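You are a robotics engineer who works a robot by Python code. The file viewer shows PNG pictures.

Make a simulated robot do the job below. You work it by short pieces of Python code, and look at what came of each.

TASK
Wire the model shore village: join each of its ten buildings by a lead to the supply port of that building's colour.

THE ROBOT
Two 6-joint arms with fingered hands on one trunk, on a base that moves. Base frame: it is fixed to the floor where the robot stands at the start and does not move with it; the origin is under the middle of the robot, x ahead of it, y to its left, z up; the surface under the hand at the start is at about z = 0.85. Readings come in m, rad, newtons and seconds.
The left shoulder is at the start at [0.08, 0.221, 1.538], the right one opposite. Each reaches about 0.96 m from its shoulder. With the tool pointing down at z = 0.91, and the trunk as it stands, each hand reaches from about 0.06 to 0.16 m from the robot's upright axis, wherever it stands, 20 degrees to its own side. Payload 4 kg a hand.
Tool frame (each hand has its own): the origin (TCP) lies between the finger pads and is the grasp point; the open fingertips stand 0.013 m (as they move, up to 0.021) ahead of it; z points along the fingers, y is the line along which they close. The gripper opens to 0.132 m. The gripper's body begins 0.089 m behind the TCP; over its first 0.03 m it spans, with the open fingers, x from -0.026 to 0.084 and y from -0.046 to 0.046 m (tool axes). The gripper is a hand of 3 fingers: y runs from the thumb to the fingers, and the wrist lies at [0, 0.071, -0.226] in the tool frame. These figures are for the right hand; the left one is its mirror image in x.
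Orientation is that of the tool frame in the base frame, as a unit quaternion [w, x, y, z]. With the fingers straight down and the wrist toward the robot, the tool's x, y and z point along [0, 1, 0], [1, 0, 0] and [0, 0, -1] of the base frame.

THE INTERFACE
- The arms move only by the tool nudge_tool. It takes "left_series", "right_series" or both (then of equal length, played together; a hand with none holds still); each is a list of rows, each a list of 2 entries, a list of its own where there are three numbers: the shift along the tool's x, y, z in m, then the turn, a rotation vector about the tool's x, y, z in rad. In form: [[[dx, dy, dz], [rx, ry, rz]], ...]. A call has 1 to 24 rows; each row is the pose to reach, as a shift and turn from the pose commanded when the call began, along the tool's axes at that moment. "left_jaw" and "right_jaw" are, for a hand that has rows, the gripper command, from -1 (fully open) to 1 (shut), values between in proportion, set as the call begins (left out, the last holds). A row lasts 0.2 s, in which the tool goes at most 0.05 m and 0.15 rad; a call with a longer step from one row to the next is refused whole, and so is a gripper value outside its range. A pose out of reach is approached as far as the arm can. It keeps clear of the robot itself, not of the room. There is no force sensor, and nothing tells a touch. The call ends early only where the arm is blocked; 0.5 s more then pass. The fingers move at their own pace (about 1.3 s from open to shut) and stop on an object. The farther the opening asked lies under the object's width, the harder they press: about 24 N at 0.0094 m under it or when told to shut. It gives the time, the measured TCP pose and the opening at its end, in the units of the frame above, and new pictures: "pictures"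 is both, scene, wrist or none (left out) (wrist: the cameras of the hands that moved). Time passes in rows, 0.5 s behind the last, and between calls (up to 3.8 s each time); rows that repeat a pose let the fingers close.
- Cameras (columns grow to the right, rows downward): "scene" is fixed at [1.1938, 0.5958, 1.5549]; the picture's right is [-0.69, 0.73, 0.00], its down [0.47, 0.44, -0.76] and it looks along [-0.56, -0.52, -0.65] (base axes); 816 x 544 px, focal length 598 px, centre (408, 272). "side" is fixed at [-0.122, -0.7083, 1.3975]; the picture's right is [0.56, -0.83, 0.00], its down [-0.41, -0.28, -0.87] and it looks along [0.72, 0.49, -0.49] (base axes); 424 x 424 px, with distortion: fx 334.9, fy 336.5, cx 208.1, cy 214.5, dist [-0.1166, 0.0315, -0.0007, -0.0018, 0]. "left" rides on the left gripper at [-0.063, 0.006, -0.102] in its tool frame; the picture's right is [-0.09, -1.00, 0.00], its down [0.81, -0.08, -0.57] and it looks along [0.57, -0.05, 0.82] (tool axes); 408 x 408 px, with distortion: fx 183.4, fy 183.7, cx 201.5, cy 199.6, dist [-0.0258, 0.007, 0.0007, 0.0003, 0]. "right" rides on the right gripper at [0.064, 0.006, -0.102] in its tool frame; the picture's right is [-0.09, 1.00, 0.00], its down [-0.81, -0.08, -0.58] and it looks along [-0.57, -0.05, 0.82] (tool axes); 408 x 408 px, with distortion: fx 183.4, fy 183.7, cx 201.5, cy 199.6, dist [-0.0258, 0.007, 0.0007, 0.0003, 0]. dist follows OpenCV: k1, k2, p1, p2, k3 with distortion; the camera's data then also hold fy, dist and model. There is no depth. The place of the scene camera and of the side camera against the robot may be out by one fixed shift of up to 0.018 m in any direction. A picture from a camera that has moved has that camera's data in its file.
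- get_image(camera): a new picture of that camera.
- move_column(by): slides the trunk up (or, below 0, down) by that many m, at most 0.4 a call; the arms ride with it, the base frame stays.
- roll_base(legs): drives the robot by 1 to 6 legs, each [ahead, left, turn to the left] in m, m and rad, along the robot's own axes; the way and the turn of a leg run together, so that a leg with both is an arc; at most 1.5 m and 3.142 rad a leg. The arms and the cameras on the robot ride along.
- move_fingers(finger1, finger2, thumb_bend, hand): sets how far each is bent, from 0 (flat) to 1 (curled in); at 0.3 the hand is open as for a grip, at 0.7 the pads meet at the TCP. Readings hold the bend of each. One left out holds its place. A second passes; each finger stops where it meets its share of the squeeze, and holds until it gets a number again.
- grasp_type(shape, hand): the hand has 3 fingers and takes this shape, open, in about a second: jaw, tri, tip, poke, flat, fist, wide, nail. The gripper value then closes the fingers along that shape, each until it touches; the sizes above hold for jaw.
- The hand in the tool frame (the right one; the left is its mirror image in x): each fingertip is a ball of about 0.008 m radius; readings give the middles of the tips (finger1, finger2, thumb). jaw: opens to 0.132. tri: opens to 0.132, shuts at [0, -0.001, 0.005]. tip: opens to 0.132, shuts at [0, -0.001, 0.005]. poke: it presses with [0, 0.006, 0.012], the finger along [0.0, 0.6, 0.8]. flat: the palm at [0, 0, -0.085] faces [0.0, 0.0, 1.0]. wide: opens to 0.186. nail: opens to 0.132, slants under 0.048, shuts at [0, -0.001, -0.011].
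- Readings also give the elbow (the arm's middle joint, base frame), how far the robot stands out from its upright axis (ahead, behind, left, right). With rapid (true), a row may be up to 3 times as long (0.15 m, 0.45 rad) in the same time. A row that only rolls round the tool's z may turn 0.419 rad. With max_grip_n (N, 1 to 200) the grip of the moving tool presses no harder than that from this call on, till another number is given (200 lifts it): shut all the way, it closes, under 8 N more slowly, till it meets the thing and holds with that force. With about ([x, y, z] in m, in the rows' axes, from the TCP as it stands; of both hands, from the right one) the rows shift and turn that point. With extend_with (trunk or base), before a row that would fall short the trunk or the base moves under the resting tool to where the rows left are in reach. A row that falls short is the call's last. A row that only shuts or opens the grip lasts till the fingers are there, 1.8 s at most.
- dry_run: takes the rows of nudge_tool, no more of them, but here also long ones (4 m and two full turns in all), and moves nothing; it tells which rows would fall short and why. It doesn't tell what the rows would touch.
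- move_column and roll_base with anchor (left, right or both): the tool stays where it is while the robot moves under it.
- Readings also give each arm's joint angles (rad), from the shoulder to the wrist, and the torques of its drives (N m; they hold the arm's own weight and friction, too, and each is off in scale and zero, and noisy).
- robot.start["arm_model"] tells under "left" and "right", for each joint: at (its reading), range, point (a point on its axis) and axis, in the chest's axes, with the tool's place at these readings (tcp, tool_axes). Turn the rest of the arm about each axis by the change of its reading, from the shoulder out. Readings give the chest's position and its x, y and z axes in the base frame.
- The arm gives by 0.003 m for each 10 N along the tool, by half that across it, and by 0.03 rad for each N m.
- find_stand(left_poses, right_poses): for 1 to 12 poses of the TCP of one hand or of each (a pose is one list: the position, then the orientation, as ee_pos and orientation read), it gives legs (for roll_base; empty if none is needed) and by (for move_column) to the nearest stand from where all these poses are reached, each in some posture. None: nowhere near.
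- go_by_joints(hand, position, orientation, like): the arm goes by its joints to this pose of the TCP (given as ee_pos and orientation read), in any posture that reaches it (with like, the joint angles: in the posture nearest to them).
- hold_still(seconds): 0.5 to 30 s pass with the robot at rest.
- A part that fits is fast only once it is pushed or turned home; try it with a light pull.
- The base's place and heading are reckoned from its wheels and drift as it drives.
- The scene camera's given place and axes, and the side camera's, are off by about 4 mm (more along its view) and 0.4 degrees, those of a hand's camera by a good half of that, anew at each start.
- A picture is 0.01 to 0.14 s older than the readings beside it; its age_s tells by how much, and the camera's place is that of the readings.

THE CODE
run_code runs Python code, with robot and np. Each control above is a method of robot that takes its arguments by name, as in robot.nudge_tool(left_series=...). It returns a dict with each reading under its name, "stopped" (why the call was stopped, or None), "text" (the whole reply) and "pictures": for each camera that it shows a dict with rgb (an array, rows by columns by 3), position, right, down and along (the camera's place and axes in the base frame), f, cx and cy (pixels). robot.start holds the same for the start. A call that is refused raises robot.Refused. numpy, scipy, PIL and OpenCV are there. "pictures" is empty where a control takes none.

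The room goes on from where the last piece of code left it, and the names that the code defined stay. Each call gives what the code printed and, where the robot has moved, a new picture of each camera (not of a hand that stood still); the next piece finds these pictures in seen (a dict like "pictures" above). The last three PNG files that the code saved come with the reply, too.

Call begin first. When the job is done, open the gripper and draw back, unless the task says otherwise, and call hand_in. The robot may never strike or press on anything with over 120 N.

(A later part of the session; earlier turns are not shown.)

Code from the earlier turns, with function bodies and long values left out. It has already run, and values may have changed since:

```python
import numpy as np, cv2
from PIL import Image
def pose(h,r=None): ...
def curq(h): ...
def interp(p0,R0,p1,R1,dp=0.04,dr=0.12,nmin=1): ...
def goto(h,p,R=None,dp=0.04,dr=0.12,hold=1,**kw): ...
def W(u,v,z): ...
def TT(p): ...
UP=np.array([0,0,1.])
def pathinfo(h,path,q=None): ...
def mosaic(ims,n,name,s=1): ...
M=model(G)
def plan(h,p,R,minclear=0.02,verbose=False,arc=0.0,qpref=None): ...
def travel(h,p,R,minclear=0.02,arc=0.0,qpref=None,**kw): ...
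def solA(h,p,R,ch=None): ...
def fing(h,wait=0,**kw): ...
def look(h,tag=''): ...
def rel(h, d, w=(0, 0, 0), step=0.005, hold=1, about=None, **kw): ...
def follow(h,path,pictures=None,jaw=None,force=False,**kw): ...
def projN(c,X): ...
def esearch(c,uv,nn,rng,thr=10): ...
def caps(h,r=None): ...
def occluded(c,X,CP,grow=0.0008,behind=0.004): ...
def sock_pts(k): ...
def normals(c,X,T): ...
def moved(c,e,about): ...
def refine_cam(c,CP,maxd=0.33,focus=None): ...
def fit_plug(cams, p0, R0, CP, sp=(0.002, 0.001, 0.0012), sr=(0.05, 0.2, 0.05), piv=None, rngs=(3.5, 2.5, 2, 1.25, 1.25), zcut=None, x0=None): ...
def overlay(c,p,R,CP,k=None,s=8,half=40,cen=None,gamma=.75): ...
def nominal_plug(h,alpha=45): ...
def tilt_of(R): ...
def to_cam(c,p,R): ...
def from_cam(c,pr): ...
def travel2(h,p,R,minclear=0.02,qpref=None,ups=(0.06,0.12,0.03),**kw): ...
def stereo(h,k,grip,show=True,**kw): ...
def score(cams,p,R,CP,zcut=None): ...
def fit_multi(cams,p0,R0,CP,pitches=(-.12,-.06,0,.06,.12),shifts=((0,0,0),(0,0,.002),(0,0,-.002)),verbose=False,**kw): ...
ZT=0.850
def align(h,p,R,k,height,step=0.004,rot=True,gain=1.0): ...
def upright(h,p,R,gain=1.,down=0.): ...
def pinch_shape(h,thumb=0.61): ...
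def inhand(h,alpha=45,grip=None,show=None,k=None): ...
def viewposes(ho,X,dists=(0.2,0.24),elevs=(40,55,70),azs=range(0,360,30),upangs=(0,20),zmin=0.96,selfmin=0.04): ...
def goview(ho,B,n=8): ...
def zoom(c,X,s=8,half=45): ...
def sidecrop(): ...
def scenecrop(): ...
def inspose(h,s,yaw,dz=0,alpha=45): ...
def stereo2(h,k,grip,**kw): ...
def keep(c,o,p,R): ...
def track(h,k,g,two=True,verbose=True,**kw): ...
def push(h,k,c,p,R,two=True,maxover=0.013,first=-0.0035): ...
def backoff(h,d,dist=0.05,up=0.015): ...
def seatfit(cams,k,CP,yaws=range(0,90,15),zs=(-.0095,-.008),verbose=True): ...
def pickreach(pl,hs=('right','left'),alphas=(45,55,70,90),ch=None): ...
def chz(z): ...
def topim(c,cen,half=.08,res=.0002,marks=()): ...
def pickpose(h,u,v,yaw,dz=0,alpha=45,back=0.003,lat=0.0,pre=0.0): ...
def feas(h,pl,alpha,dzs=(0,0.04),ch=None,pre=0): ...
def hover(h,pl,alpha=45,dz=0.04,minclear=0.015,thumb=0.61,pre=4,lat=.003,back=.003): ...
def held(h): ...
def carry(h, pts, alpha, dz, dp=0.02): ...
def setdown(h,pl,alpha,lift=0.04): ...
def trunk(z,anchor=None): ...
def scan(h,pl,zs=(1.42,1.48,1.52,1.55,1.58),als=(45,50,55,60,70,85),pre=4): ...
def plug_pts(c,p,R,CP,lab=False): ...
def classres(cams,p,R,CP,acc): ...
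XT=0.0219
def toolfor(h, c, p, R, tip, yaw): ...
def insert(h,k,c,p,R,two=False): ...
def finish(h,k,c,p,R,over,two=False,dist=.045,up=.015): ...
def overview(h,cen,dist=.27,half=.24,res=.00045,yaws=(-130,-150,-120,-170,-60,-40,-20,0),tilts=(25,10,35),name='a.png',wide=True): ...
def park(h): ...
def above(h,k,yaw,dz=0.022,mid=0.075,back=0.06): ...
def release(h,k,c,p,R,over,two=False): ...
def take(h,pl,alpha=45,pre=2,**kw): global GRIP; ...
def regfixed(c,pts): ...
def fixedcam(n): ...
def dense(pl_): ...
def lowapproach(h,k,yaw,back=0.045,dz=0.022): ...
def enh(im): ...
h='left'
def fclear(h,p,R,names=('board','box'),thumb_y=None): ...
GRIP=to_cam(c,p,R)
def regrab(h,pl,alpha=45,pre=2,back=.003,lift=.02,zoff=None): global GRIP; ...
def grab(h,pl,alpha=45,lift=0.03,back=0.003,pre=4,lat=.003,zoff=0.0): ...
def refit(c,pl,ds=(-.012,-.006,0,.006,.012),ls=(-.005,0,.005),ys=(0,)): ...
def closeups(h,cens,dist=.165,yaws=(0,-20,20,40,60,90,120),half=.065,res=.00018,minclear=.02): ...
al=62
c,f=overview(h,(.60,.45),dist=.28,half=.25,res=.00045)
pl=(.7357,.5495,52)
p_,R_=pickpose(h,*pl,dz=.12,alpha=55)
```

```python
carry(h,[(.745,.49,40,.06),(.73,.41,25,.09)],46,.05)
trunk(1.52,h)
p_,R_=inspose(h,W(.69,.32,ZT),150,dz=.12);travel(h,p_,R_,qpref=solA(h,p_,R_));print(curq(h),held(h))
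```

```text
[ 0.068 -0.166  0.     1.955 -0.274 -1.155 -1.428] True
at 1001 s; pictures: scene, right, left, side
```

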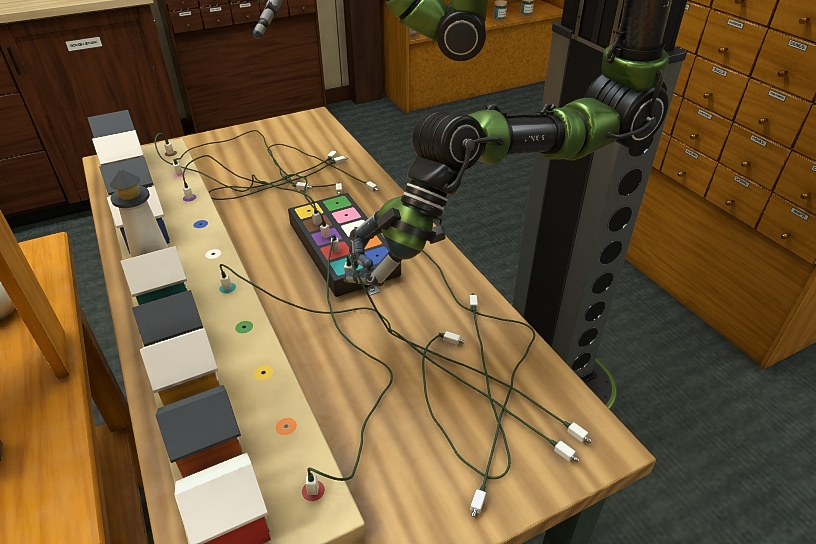

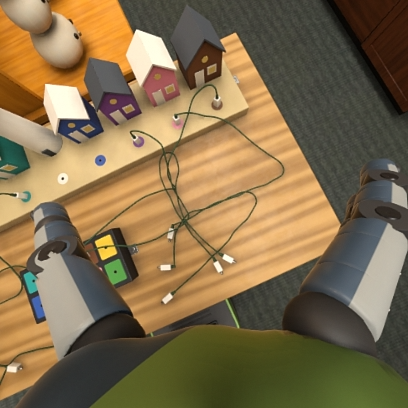

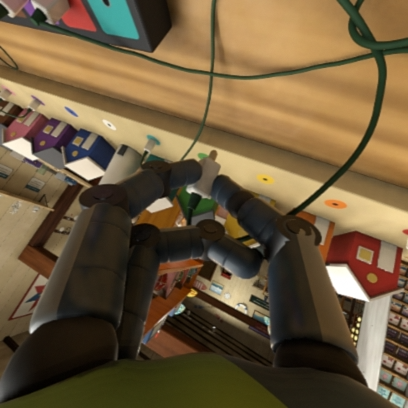

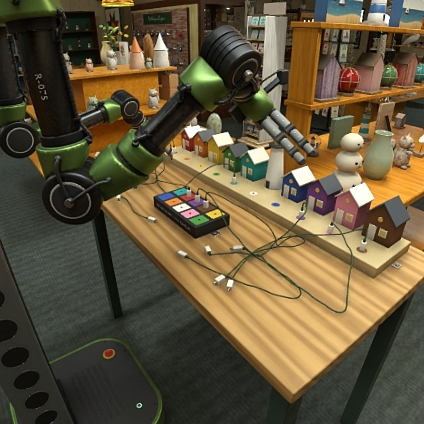

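```python
k='Pteal';c,p,R,inf=above(h,k,160,mid=.05,back=.03)
```

```text
inhand [-0.0018  0.0022  0.0002 -0.0817  0.005   0.0128] score 0.58 [103] tilt [-1.4254 -3.3626]
tip [ 0.1741 -3.8423 13.9964] from pick fit [ 2.8778 -2.7521 13.4299] [-3.8715 -0.6133]
at 1004 s; pictures: scene, left, side, a.png
```

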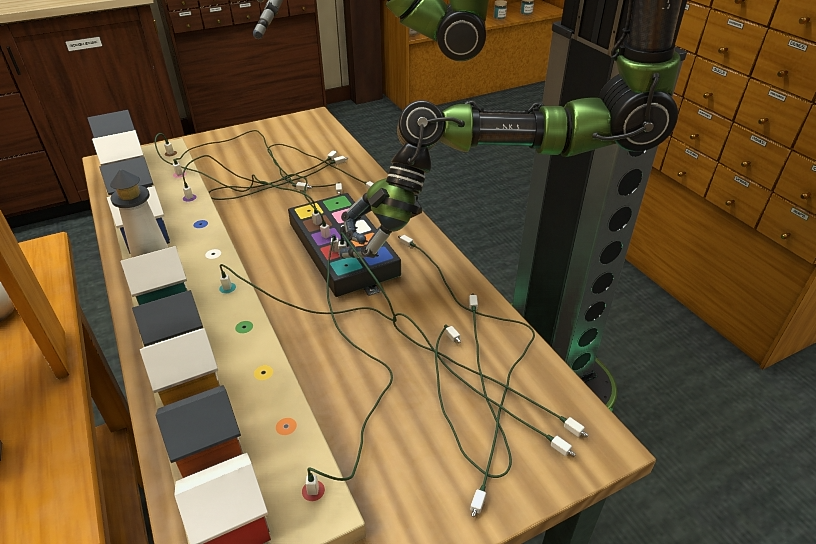

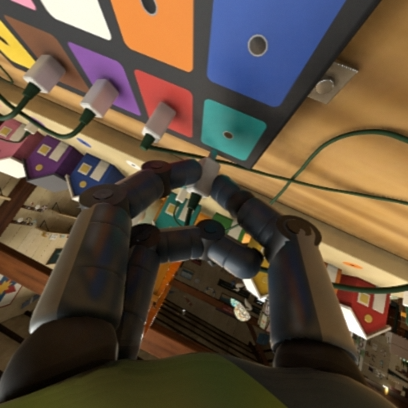

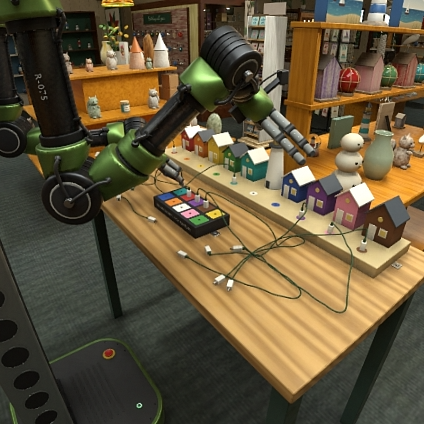

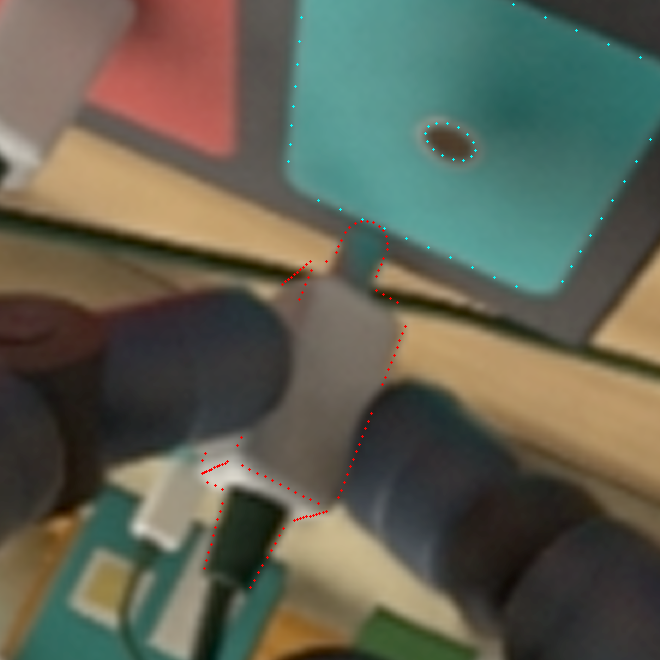

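```python
p,R=from_cam(c,GRIP);align(h,p,R,k,.008,rot=False)
c,p,R,inf=inhand(h,grip=GRIP,k=k);p1,R1=from_cam(c,GRIP)
print('tip',TT(p+R[:,0]*XT-M[k])*1000,'from pick fit',TT(p1+R1[:,0]*XT-M[k])*1000,tilt_of(R1))
mosaic([overlay(c,p,R,caps(h),k,7,45),overlay(c,p1,R1,caps(h),k,7,45)],2,'a.png')
```

```text
inhand [ 0.0002  0.0003  0.0002 -0.0029  0.0624  0.0229] score 0.77 [99] tilt [-1.2707 -3.3492]
tip [ 1.4132 -0.8171  7.6143] from pick fit [0.5659 0.5772 7.6   ] [-3.9018 -0.5982]
at 1005 s; pictures: scene, left, side, a.png
```

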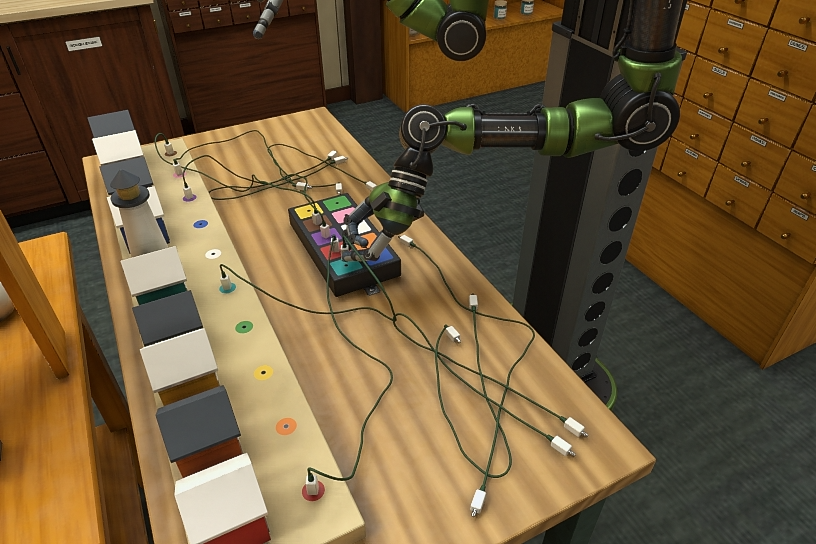

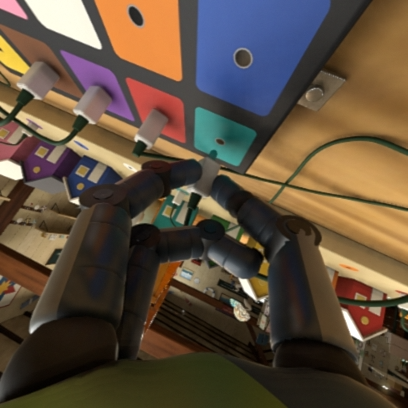

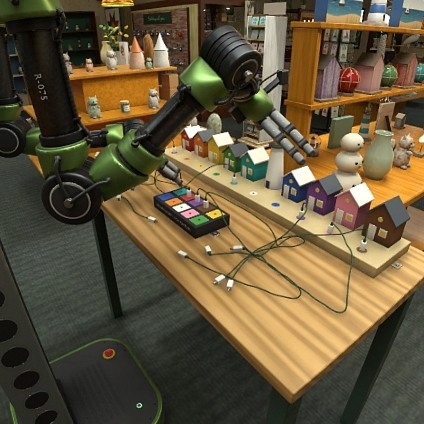

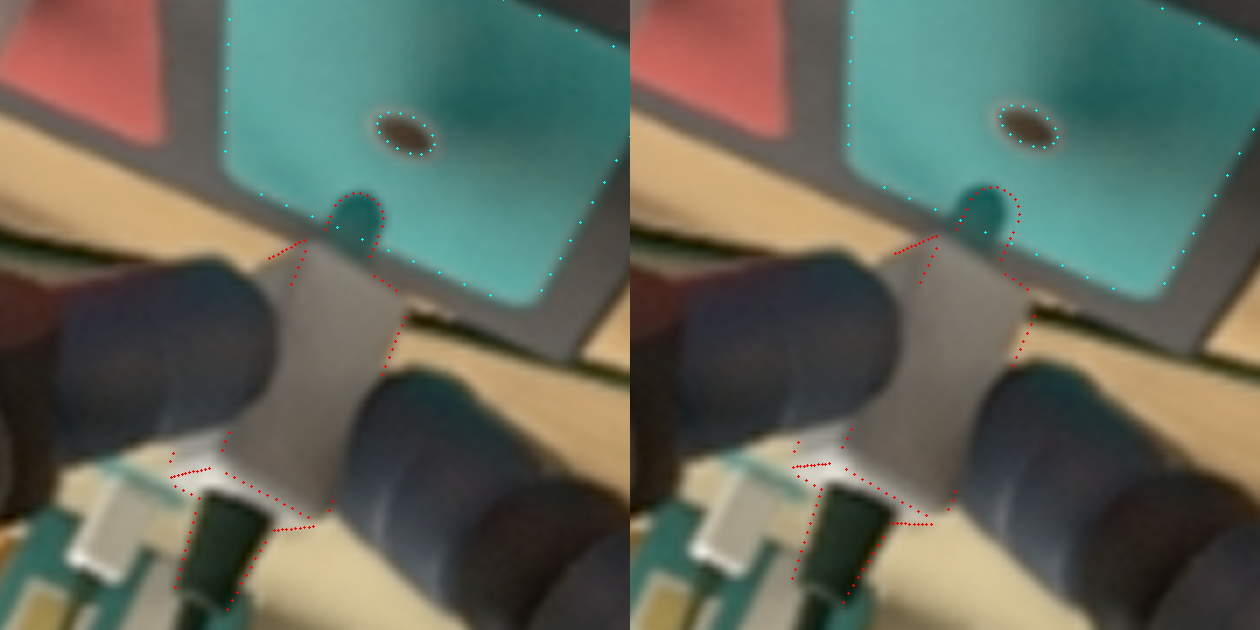

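```python
ok,c,o,p,R,over=insert(h,k,c,p,R)
if ok: d=finish(h,k,c,p,R,over,up=.008)
```

```text
tip [ 0.48 -0.1   5.34] tilt [ 0.5 -0.1] dx [ 0.3  0.  -0.  -0.2  0.8 -0.4] rms 0.42 tq [ 6.83  6.7  -0.63  0.31]
tip [-0.74 -0.45  2.43] tilt [-0.1 -0.1] dx [-0.2 -0.1  0.   0.7 -0.5  0.3] rms 0.33 tq [ 6.83  6.61 -0.62  0.31]
tip [0.32 0.2  1.29] tilt [-0.3 -0.1] dx [-0.  -0.   0.1  0.4 -0.2  0.1] rms 0.30 tq [ 6.58  6.86 -0.6   0.44]
tip [ 1.27 -0.13 -2.04] tilt [ 3.  -1.5] dx [-0.4  0.1  0.   0.1  3.5 -0.3] rms 0.31 tq [ 5.91  5.37 -0.43  0.2 ]
tip [ 1.43 -0.12 -3.72] tilt [ 2.  -0.7] dx [-0.3  0.1  0.1  0.3 -1.2 -0.2] rms 0.27 tq [ 5.29  4.85 -0.25  0.16]
tip [ 2.29 -0.32 -4.57] tilt [2.7 0.2] dx [-0.4  0.3  0.  -0.3  0.1 -1. ] rms 0.32 tq [ 4.46  3.59 -0.03  0.02]
tip [ 2.12 -0.14 -8.  ] tilt [1.9 1.1] dx [-0.3  0.3  0.  -0.7 -1.1 -0.4] rms 0.27 tq [4.45 3.54 0.21 0.  ]
tip [ 2.01 -0.28 -9.54] tilt [0.3 0.6] dx [-0.2  0.1  0.  -0.3 -1.2  1.1] rms 0.27 tq [4.38 3.32 0.08 0.09]
seated 6.0
Pteal tip [-0.01 -0.06 -9.27] tilt [-0.8  0.7] score 0.64 [-9.3, -9.3, -9.2, -9.2]
[0.6559 0.199  0.9105] f1 [0.6495 0.1759 0.9063] [-0.0119  0.0208  0.004 ] [-1.97  6.6   7.14 -0.55  0.25  0.3 ]
Pteal tip [ 0.32 -0.3  -9.07] tilt [ 1.7 -0.2] score 0.80 [-9.1, -9.1, -9.2, -9.2]
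at 1016 s; pictures: scene, left, side, a.png, b.png
```

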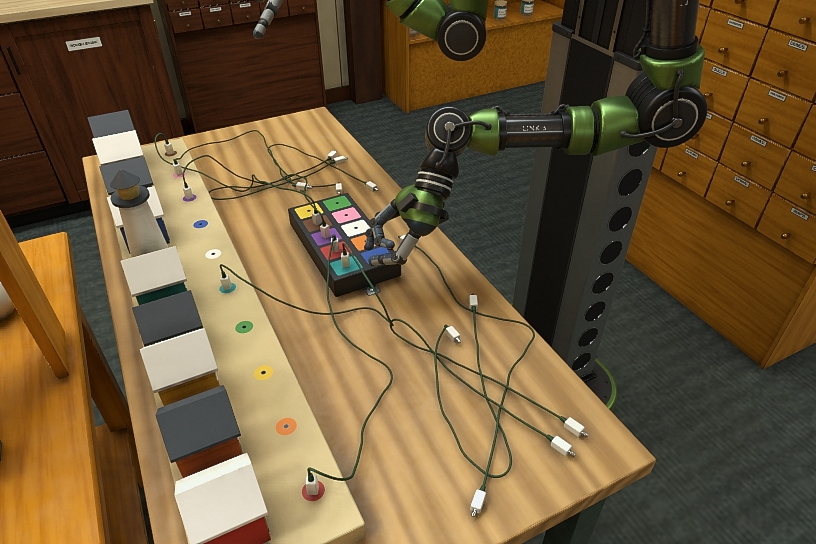

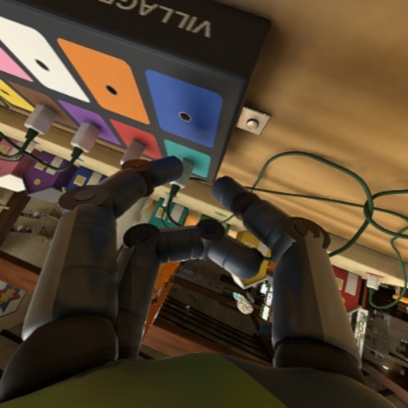

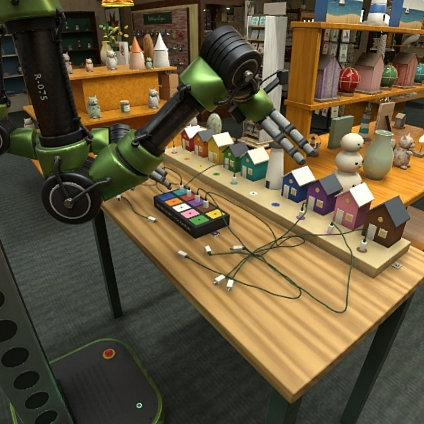

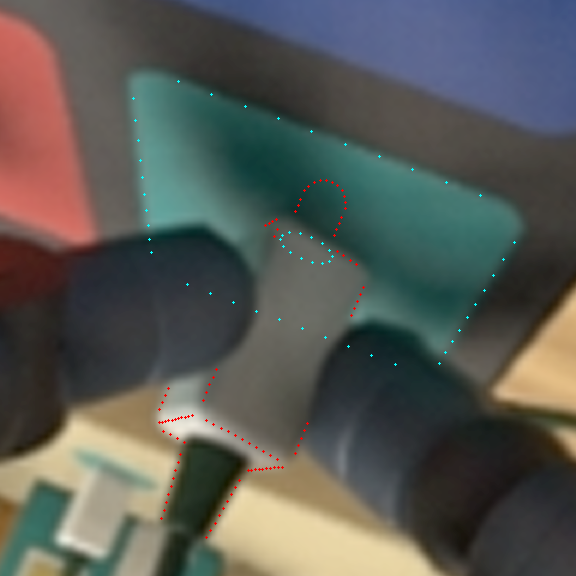

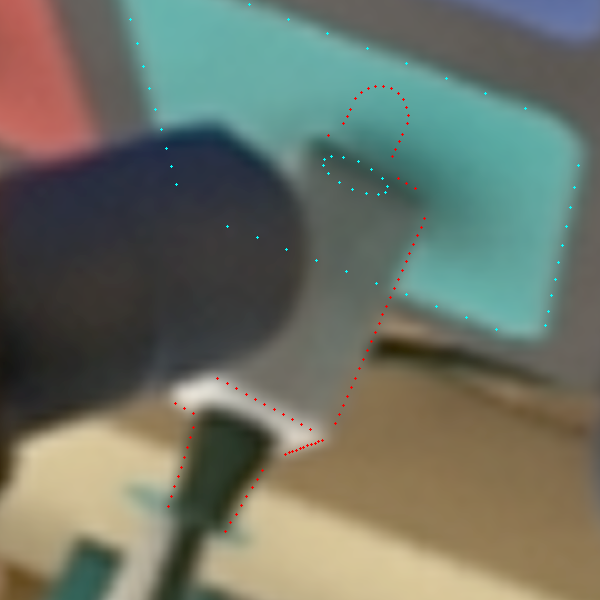

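```python
rel(h,d*.015+UP*.04,step=.015);rel(h,UP*.07+W(.01,.12,0),step=.03);trunk(1.55)
c,f=overview(h,(.60,.46),dist=.28,half=.25,res=.00045,yaws=(-130,-150,-120,-170,-100))
```

```text
[[   0.4831    0.3473 -117.573 ]
 [   0.5531    0.397    93.4206]
 [   0.4915    0.6299  107.9822]
 [   0.5269    0.6463  109.3072]
 [   0.6704    0.6645   39.7083]]
at 1024 s; pictures: scene, right, left, side, a.png
```

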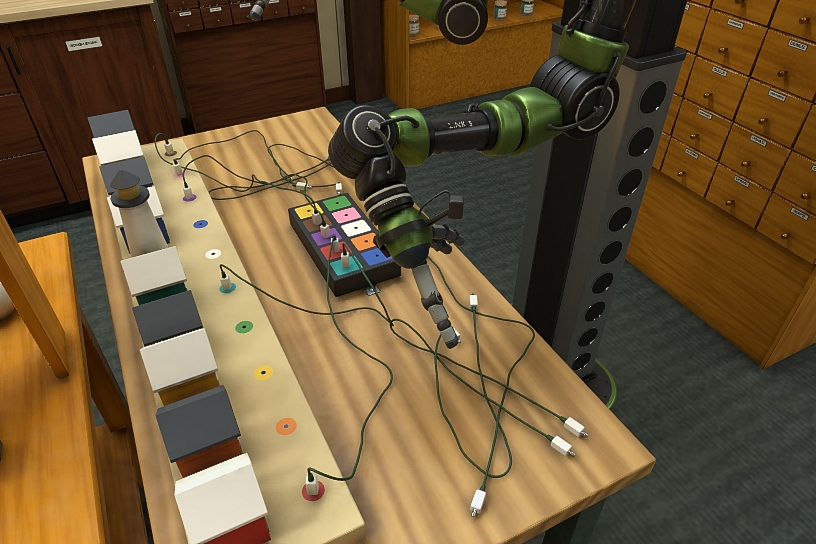

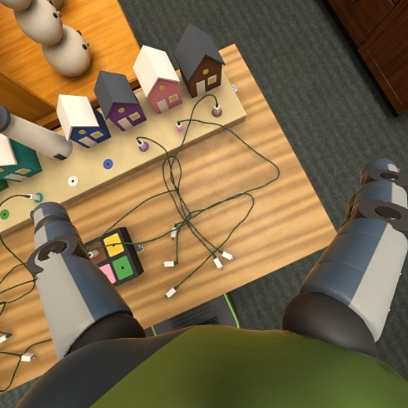

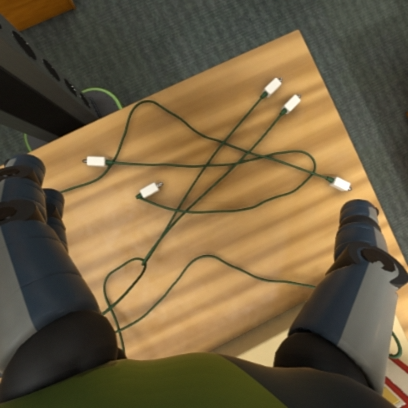

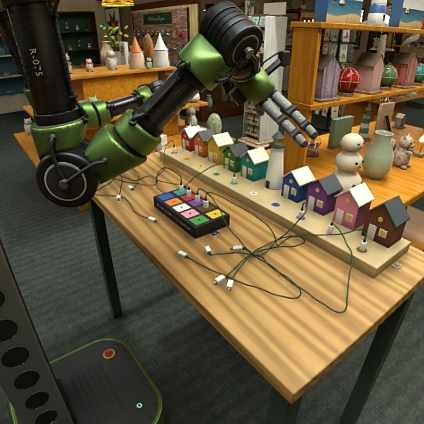

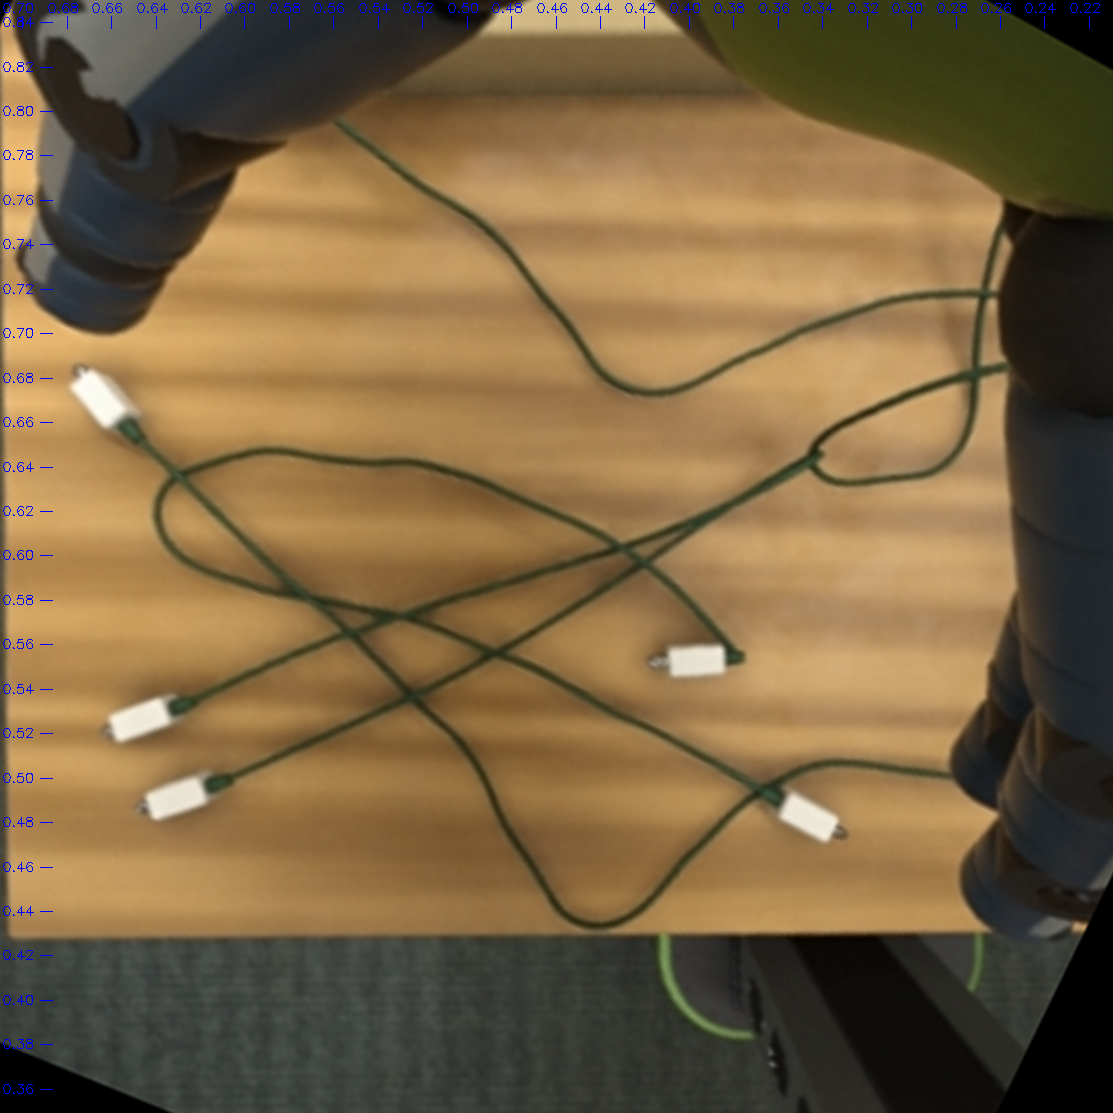

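```python
pl=(.5531,.397,93.4);scan(h,pl,zs=(1.5,1.55),als=(55,65,75,85),pre=0);scan(h,(.765,.41,0),zs=(1.5,1.55),als=(45,55,65,75,85),pre=0)
al=70;pinch_shape(h,.635)
p_,R_=pickpose(h,*pl,dz=.10,alpha=al);travel2(h,p_,R_,minclear=.05,qpref=solA(h,p_,R_))
pl,n,e,im=hover(h,pl,alpha=al,thumb=.635,pre=0,lat=.0025,back=-.006);Image.fromarray(im).save('c.png')
```

```text
1.5 [0.45, 0.46, 0.42, 0.35]
1.55 [0.39, 0.43, 0.41, 0.35]
1.5 [1.03, 0.96, 0.85, 0.73, 0.63]
1.55 [0.94, 1.02, 0.95, 0.84, 0.75]
near fit [ 0.5541  0.3983 90.1384] 14 0.32
at 1035 s; pictures: scene, left, side, c.png
```

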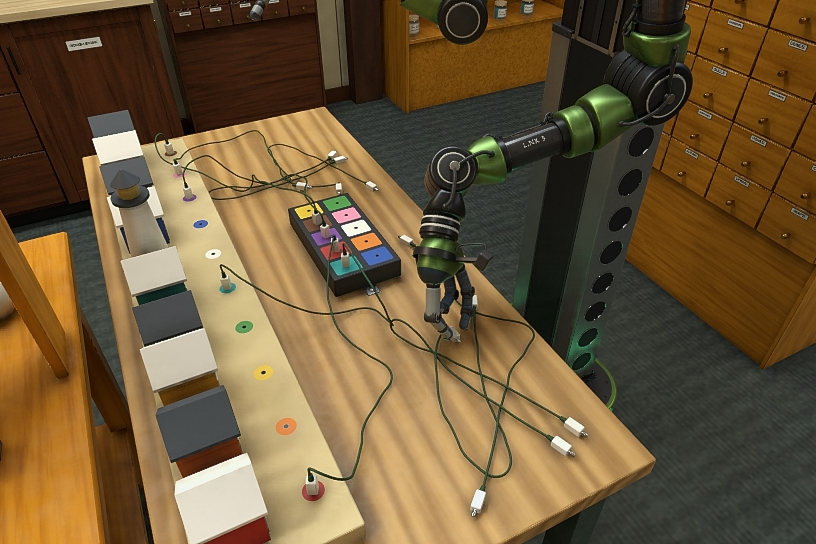

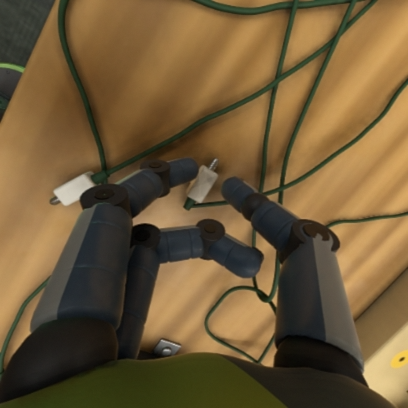

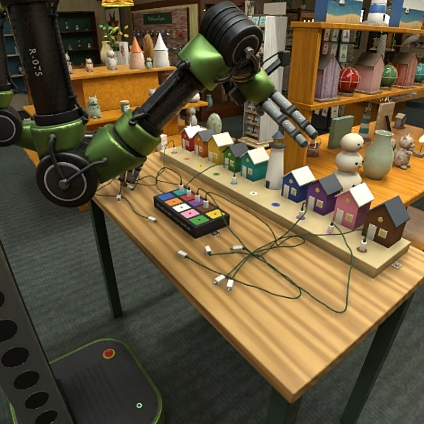

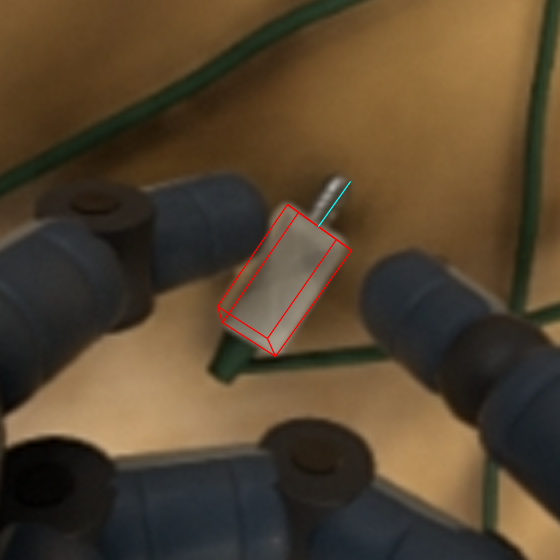

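```python
grab(h,np.array([.5535,.3975,93]),alpha=al,lift=.03,back=-.005,pre=0,lat=.0025);assert held(h)
carry(h,[(.60,.41,70,.07),(.68,.42,35,.08),(.75,.42,5,.05),(.762,.415,0,.03)],al,.05)
c=look(h);Image.fromarray(topim(c,(.75,.42),.09,.0003)).save('a.png');print(held(h),fclear(h,*pickpose(h,.762,.415,0,alpha=al,back=0)))
```

```text
fit doubt [ 0.5542  0.3986 91.273 ] 17 0.4012112268517906
last move [ 2.1 -0.8 -3.5] cam-tcp [-0.9  0.  -0.5]
grip [-0.0114, 0.006, 0.0018] [0.0004, -0.0165, 0.0055] 0.0098
Traceback (most recent call last):
  File "code138", line 2, in <module>
    carry(h,[(.60,.41,70,.07),(.68,.42,35,.08),(.75,.42,5,.05),(.762,.415,0,.03)],al,.05)
    ~~~~~^^^^^^^^^^^^^^^^^^^^^^^^^^^^^^^^^^^^^^^^^^^^^^^^^^^^^^^^^^^^^^^^^^^^^^^^^^^^^^^^
  File "code63", line 38, in carry
    if i['margin']<.03 or i['err']>2e-3 or i['jump']>.6 or i['self']<.015: raise RuntimeError(str(i))
                                                                           ^^^^^^^^^^^^^^^^^^^^^^^^^^
RuntimeError: {'margin': -1.978, 'jump': 0.189, 'err': 0.0, 'q': array([ 0.3265,  0.2115,  0.    ,  1.1747,  0.8837, -1.0983, -4.9803]), 'clear': (0.0289, 'table', 2), 'self': 0.285}
at 1041 s; pictures: scene, left, side
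```

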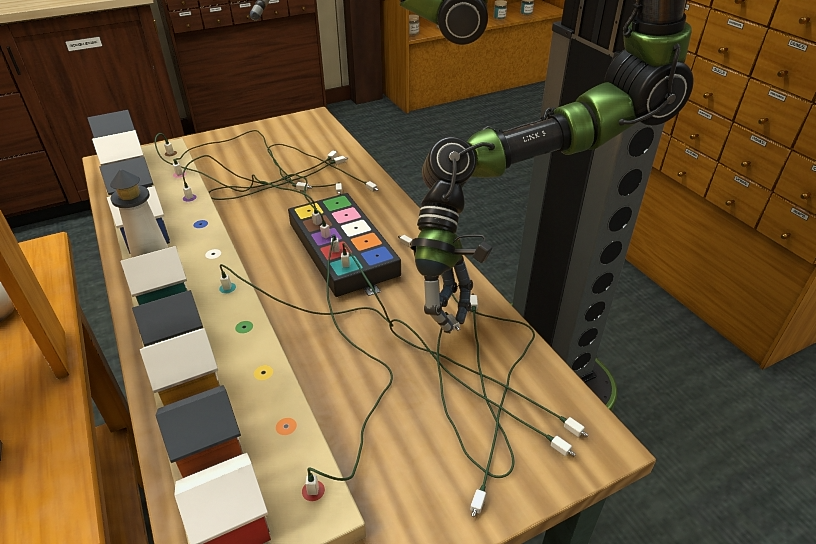

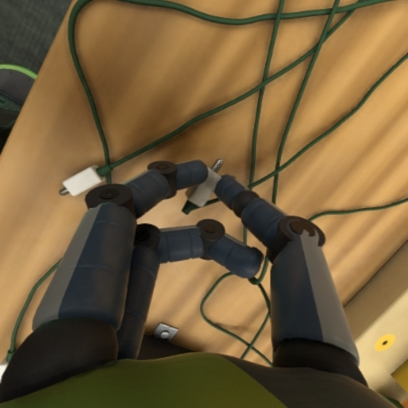

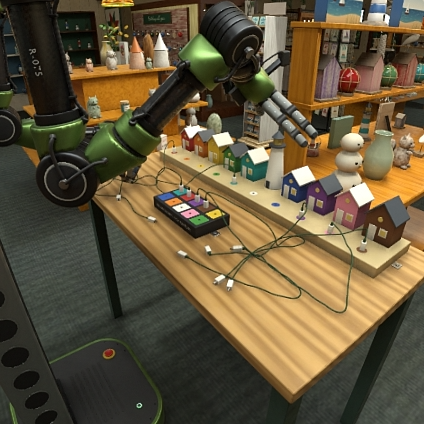

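```python
carry(h,[(.60,.42,95,.11)],al,.1)
p_,R_=pickpose(h,.72,.43,0,dz=.11,alpha=al,back=0);_,nm,pa,i=plan(h,p_,R_,.04,qpref=solA(h,p_,R_));print(nm,i)
print(np.array([TT(a[0]) for a in pa[::max(1,len(pa)//10)]]).round(3))
```

```text
joint {'margin': np.float64(0.37), 'jump': 0.093, 'err': 0.0, 'q': array([ 0.3941,  0.0753,  0.    ,  1.5826,  0.8206, -1.3284,  1.4728]), 'clear': (0.0878, 'table', 2), 'self': 0.288}
[[0.605 0.403 0.968]
 [0.631 0.365 0.953]
 [0.664 0.337 0.957]
 [0.699 0.326 0.972]
 [0.732 0.333 0.991]
 [0.756 0.355 1.006]
 [0.768 0.386 1.013]
 [0.769 0.417 1.009]
 [0.759 0.438 0.996]
 [0.742 0.446 0.982]
 [0.722 0.437 0.972]]
at 1043 s; pictures: scene, left, side
```

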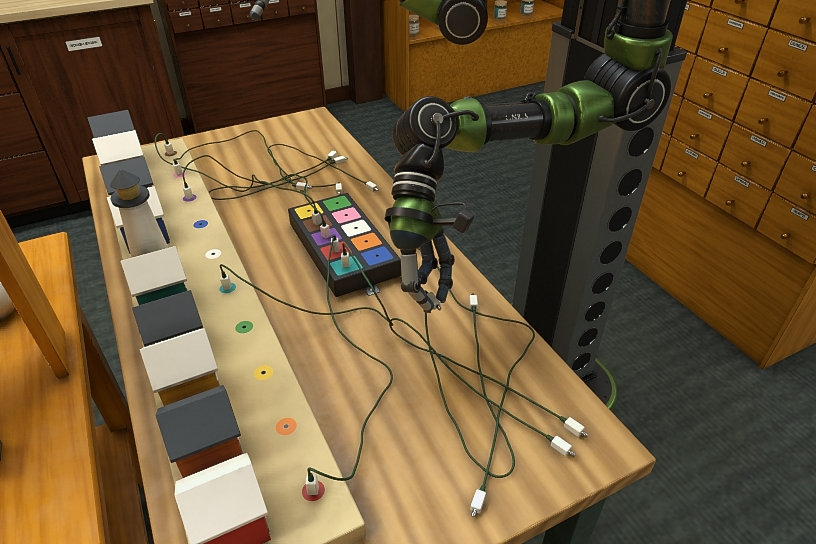

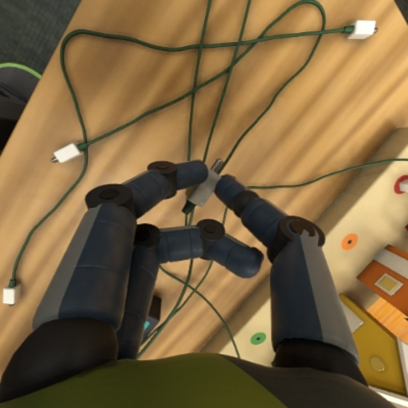

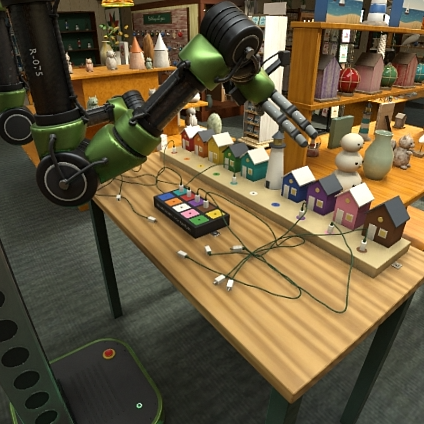

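```python
def chk(h,poses,dp=.02):
    cur=pose(h);path=[]
    for p,R in poses: path+=interp(*cur,p,R,dp,.1);cur=(p,R)
    return path,pathinfo(h,path)
best=None
for a2 in (70,80,90):
    poses=[pickpose(h,.60+.12*t,.42+.04*t,95+265*t,dz=.11,alpha=al+(a2-al)*min(1,4*t,4*(1-t)),back=0) for t in np.linspace(0,1,13)[1:]]
    path,i=chk(h,poses);print(a2,i)
    if best is None or i['margin']>best[1]['margin']: best=(path,i)
if best[1]['margin']>.05 and best[1]['jump']<.5:
    follow(h,best[0]+[best[0][-1]],force=True);print(held(h))
    carry(h,[(.762,.425,0,.03)],al,.05)
    c=look(h);Image.fromarray(topim(c,(.75,.42),.09,.0003)).save('a.png');print(fclear(h,*pickpose(h,.762,.425,0,alpha=al,back=0)))
```

```text
70 {'margin': -0.294, 'jump': 0.105, 'err': 0.0, 'q': array([ 0.4594,  0.1098,  0.    ,  1.5409,  0.8371, -1.3714,  1.4222]), 'clear': (0.1083, 'board', 2), 'self': 0.286}
80 {'margin': -0.299, 'jump': 0.109, 'err': 0.0, 'q': array([ 0.4594,  0.1098,  0.    ,  1.5409,  0.8371, -1.3714,  1.4222]), 'clear': (0.1083, 'board', 2), 'self': 0.287}
90 {'margin': -0.274, 'jump': 0.112, 'err': 0.0, 'q': array([ 0.4594,  0.1098,  0.    ,  1.5409,  0.8371, -1.3714,  1.4222]), 'clear': (0.1081, 'table', 2), 'self': 0.287}
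at 1043 s; pictures: none, as the robot has not moved
```

```python
def straighten(h,p_,R_,minclear=.04,f=1.0,lift=0.0):
    _,nm,pa,i=plan(h,p_,R_,minclear,qpref=solA(h,p_,R_));p0=pose(h)[0];n=len(pa)
    path=[((1-f)*a[0]+f*(p0+(p_-p0)*(j+1)/n)+UP*lift*np.sin(np.pi*(j+1)/n),a[1]) for j,a in enumerate(pa)]
    return path,pathinfo(h,path)
p_,R_=pickpose(h,.73,.46,0,dz=.11,alpha=al,back=0)
for f_ in (1,.7,.5):
    path,i=straighten(h,p_,R_,f=f_);print(f_,i)
    if i['margin']>.06 and i['jump']<.5 and i['err']<2e-3: break
else: raise RuntimeError
follow(h,path+[path[-1]],force=True);print(held(h))
carry(h,[(.762,.425,0,.03)],al,.05)
c=look(h);Image.fromarray(topim(c,(.75,.42),.09,.0003)).save('a.png');print(fclear(h,*pickpose(h,.762,.425,0,alpha=al,back=0)))
```

```text
1 {'margin': np.float64(0.216), 'jump': 0.115, 'err': 0.0, 'q': array([ 0.4489,  0.1343,  0.    ,  1.5103,  0.8358, -1.3597,  1.4248]), 'clear': (0.0909, 'table', 5), 'self': 0.274}
True
{'board': (0.0318, 7), 'box': (0.1571, 8)}
at 1055 s; pictures: scene, left, side, a.png
```

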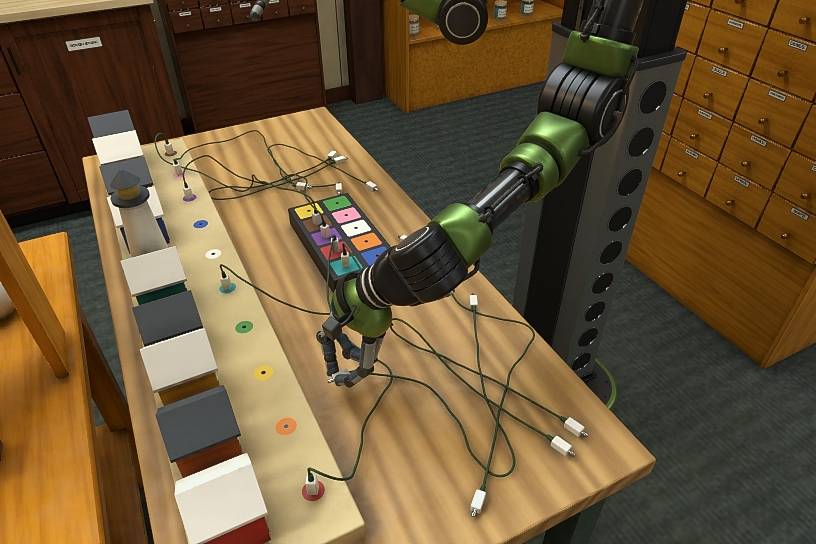

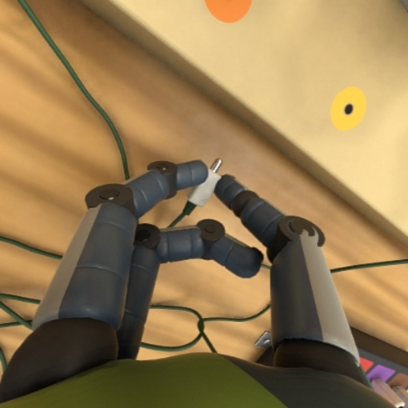

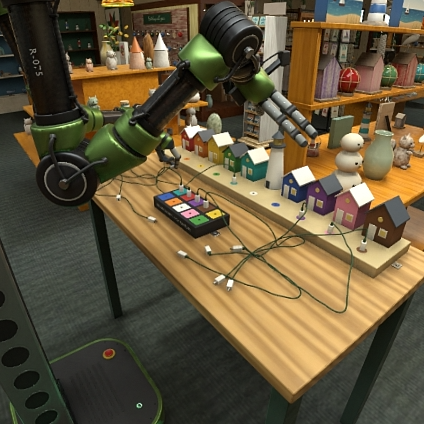

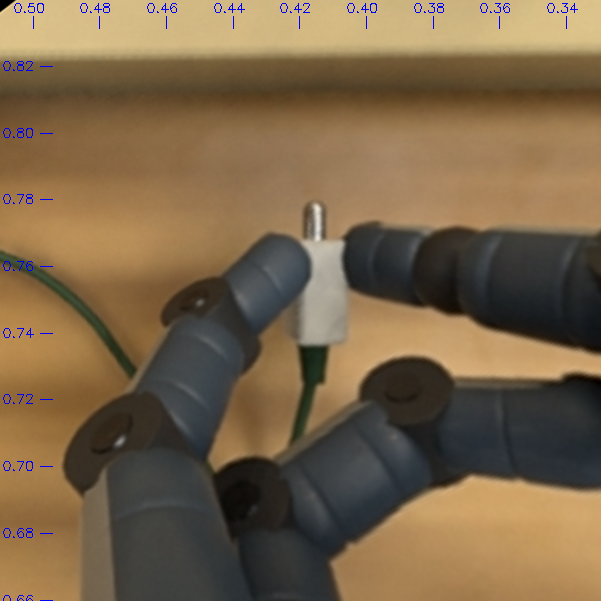

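```python
p,R=pickpose(h,.762,.425,0,dz=0.0012,alpha=al,back=0);goto(h,p,R,dp=.006)
fing(h,finger1=0.66,thumb_bend=0.61);rel(h,UP*.04,step=.01)
pl=(.757,.42,0);pinch_shape(h,.61)
p_,R_=pickpose(h,*pl,dz=.05,alpha=46,lat=.008);travel2(h,p_,R_,minclear=.012,qpref=solA(h,p_,R_));trunk(1.47,h)
c=look(h);pl,n,e=refit(c,pl,ys=(-10,0,10));print(pl,n,e)
take(h,pl,alpha=46,minclear=.01)
```

```text
[ 0.7562  0.4218 -0.0427] 35 0.20021771017894138
hover fit [0.7561 0.4214 0.2053] 29 0.13
near fit [ 0.7563  0.4209 -0.0344] 38 0.12
last move [ 0.9 -2.  -4. ] cam-tcp [-0.3 -0.1 -1.2]
grip [-0.0122, 0.0109, 0.0041] [-0.0001, -0.0106, 0.0052] 0.0099
inhand [-0.0011 -0.0009 -0.001   0.0281  0.0114 -0.0148] score 0.69 [94] tilt [57.2907 -0.0825]
at 1073 s; pictures: scene, right, left, side, c.png
```

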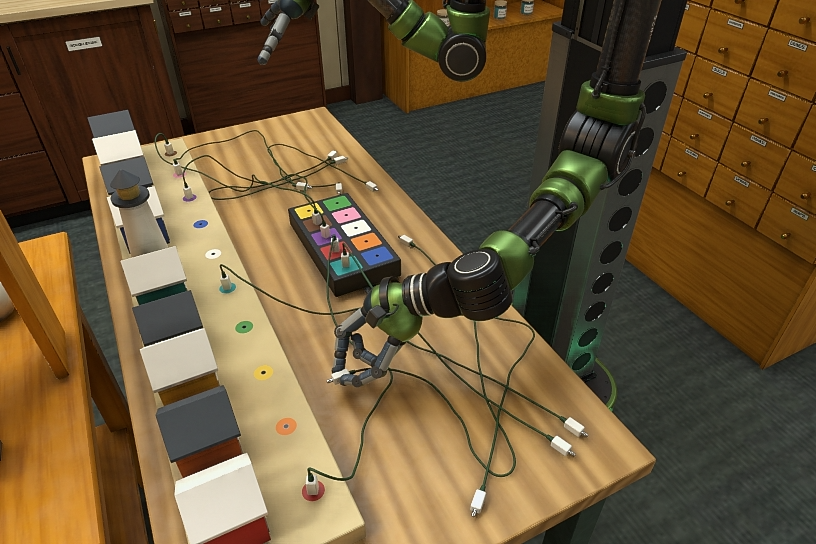

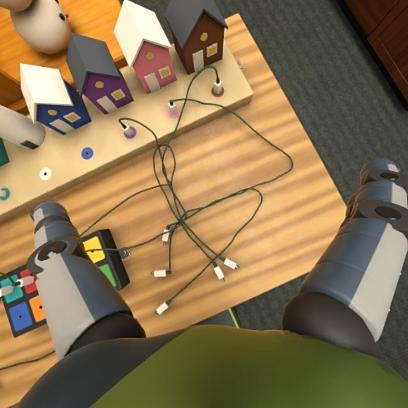

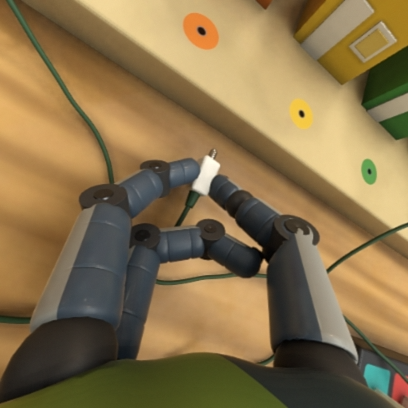

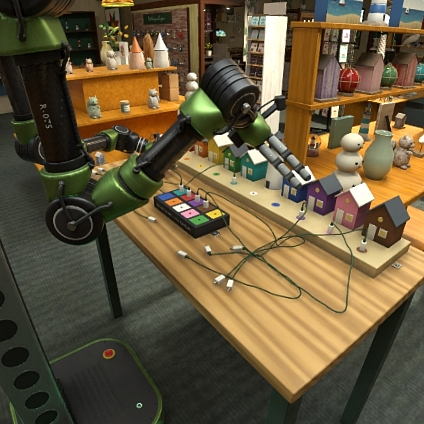

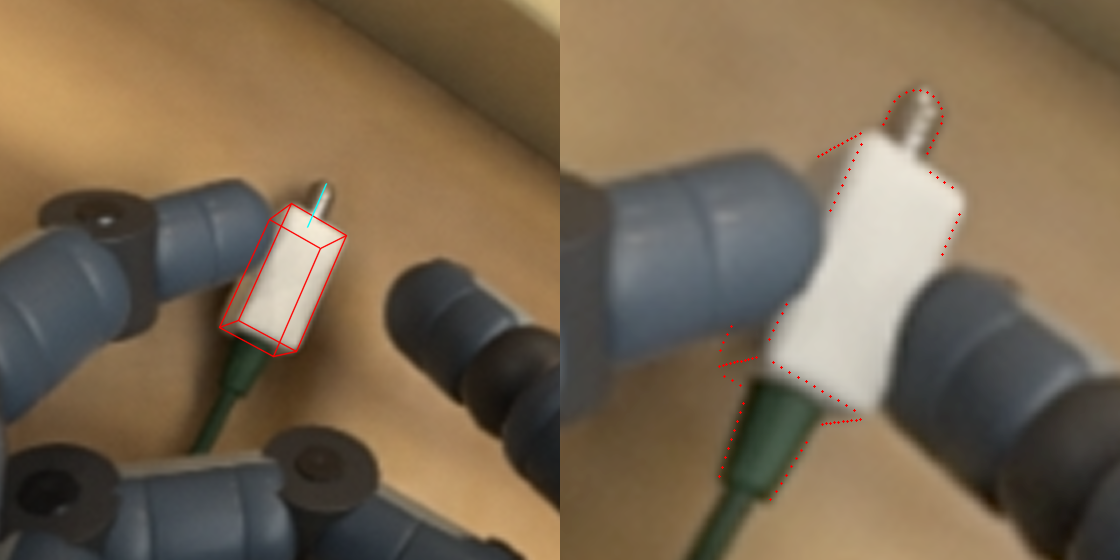

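```python
def stravel(h,p_,R_,minclear=.03):
    for f_ in (1,.7,.4,0):
        path,i=straighten(h,p_,R_,minclear,f=f_)
        if i['margin']>.05 and i['jump']<.5 and i['err']<2e-3 and i['clear'][0]>minclear and i['self']>.015:
            return follow(h,path+[path[-1]],force=True)
    raise RuntimeError(str(i))
def fitat(h,k):
    c,p,R,inf=inhand(h,grip=GRIP,k=k);p1,R1=from_cam(c,GRIP)
    print('tip',TT(p+R[:,0]*XT-M[k])*1000,'from pick fit',TT(p1+R1[:,0]*XT-M[k])*1000,tilt_of(R1))
    mosaic([overlay(c,p,R,caps(h),k,6,55)],1,'a.png');return c,p,R,inf
def above2(h,k,yaw,**kw):
    c,p,R,inf=above(h,k,yaw,**kw);p1,R1=from_cam(c,GRIP)
    if inf['score']<.7 or np.linalg.norm(p-p1)>.0015: c,p,R,inf=fitat(h,k)
    return c,p,R,inf
rel(h,UP*.07+W(-.01,.03,0),step=.015)
stravel(h,*inspose(h,W(.76,.48,ZT),160,dz=.13));print(curq(h),held(h))
k='Borange';c,p,R,inf=above2(h,k,160,mid=.07,back=.05)
```

```text
[ 0.38   0.115  0.     1.805 -0.171 -1.248 -1.592] True
inhand [-0.0004 -0.0001 -0.0014 -0.007   0.0143 -0.0103] score 0.84 [102] tilt [-0.2684 -1.9788]
tip [ 2.3594 -2.8243 12.8173] from pick fit [ 2.7851 -2.627  12.6338] [-1.0518 -1.3937]
at 1086 s; pictures: scene, left, side, a.png
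```

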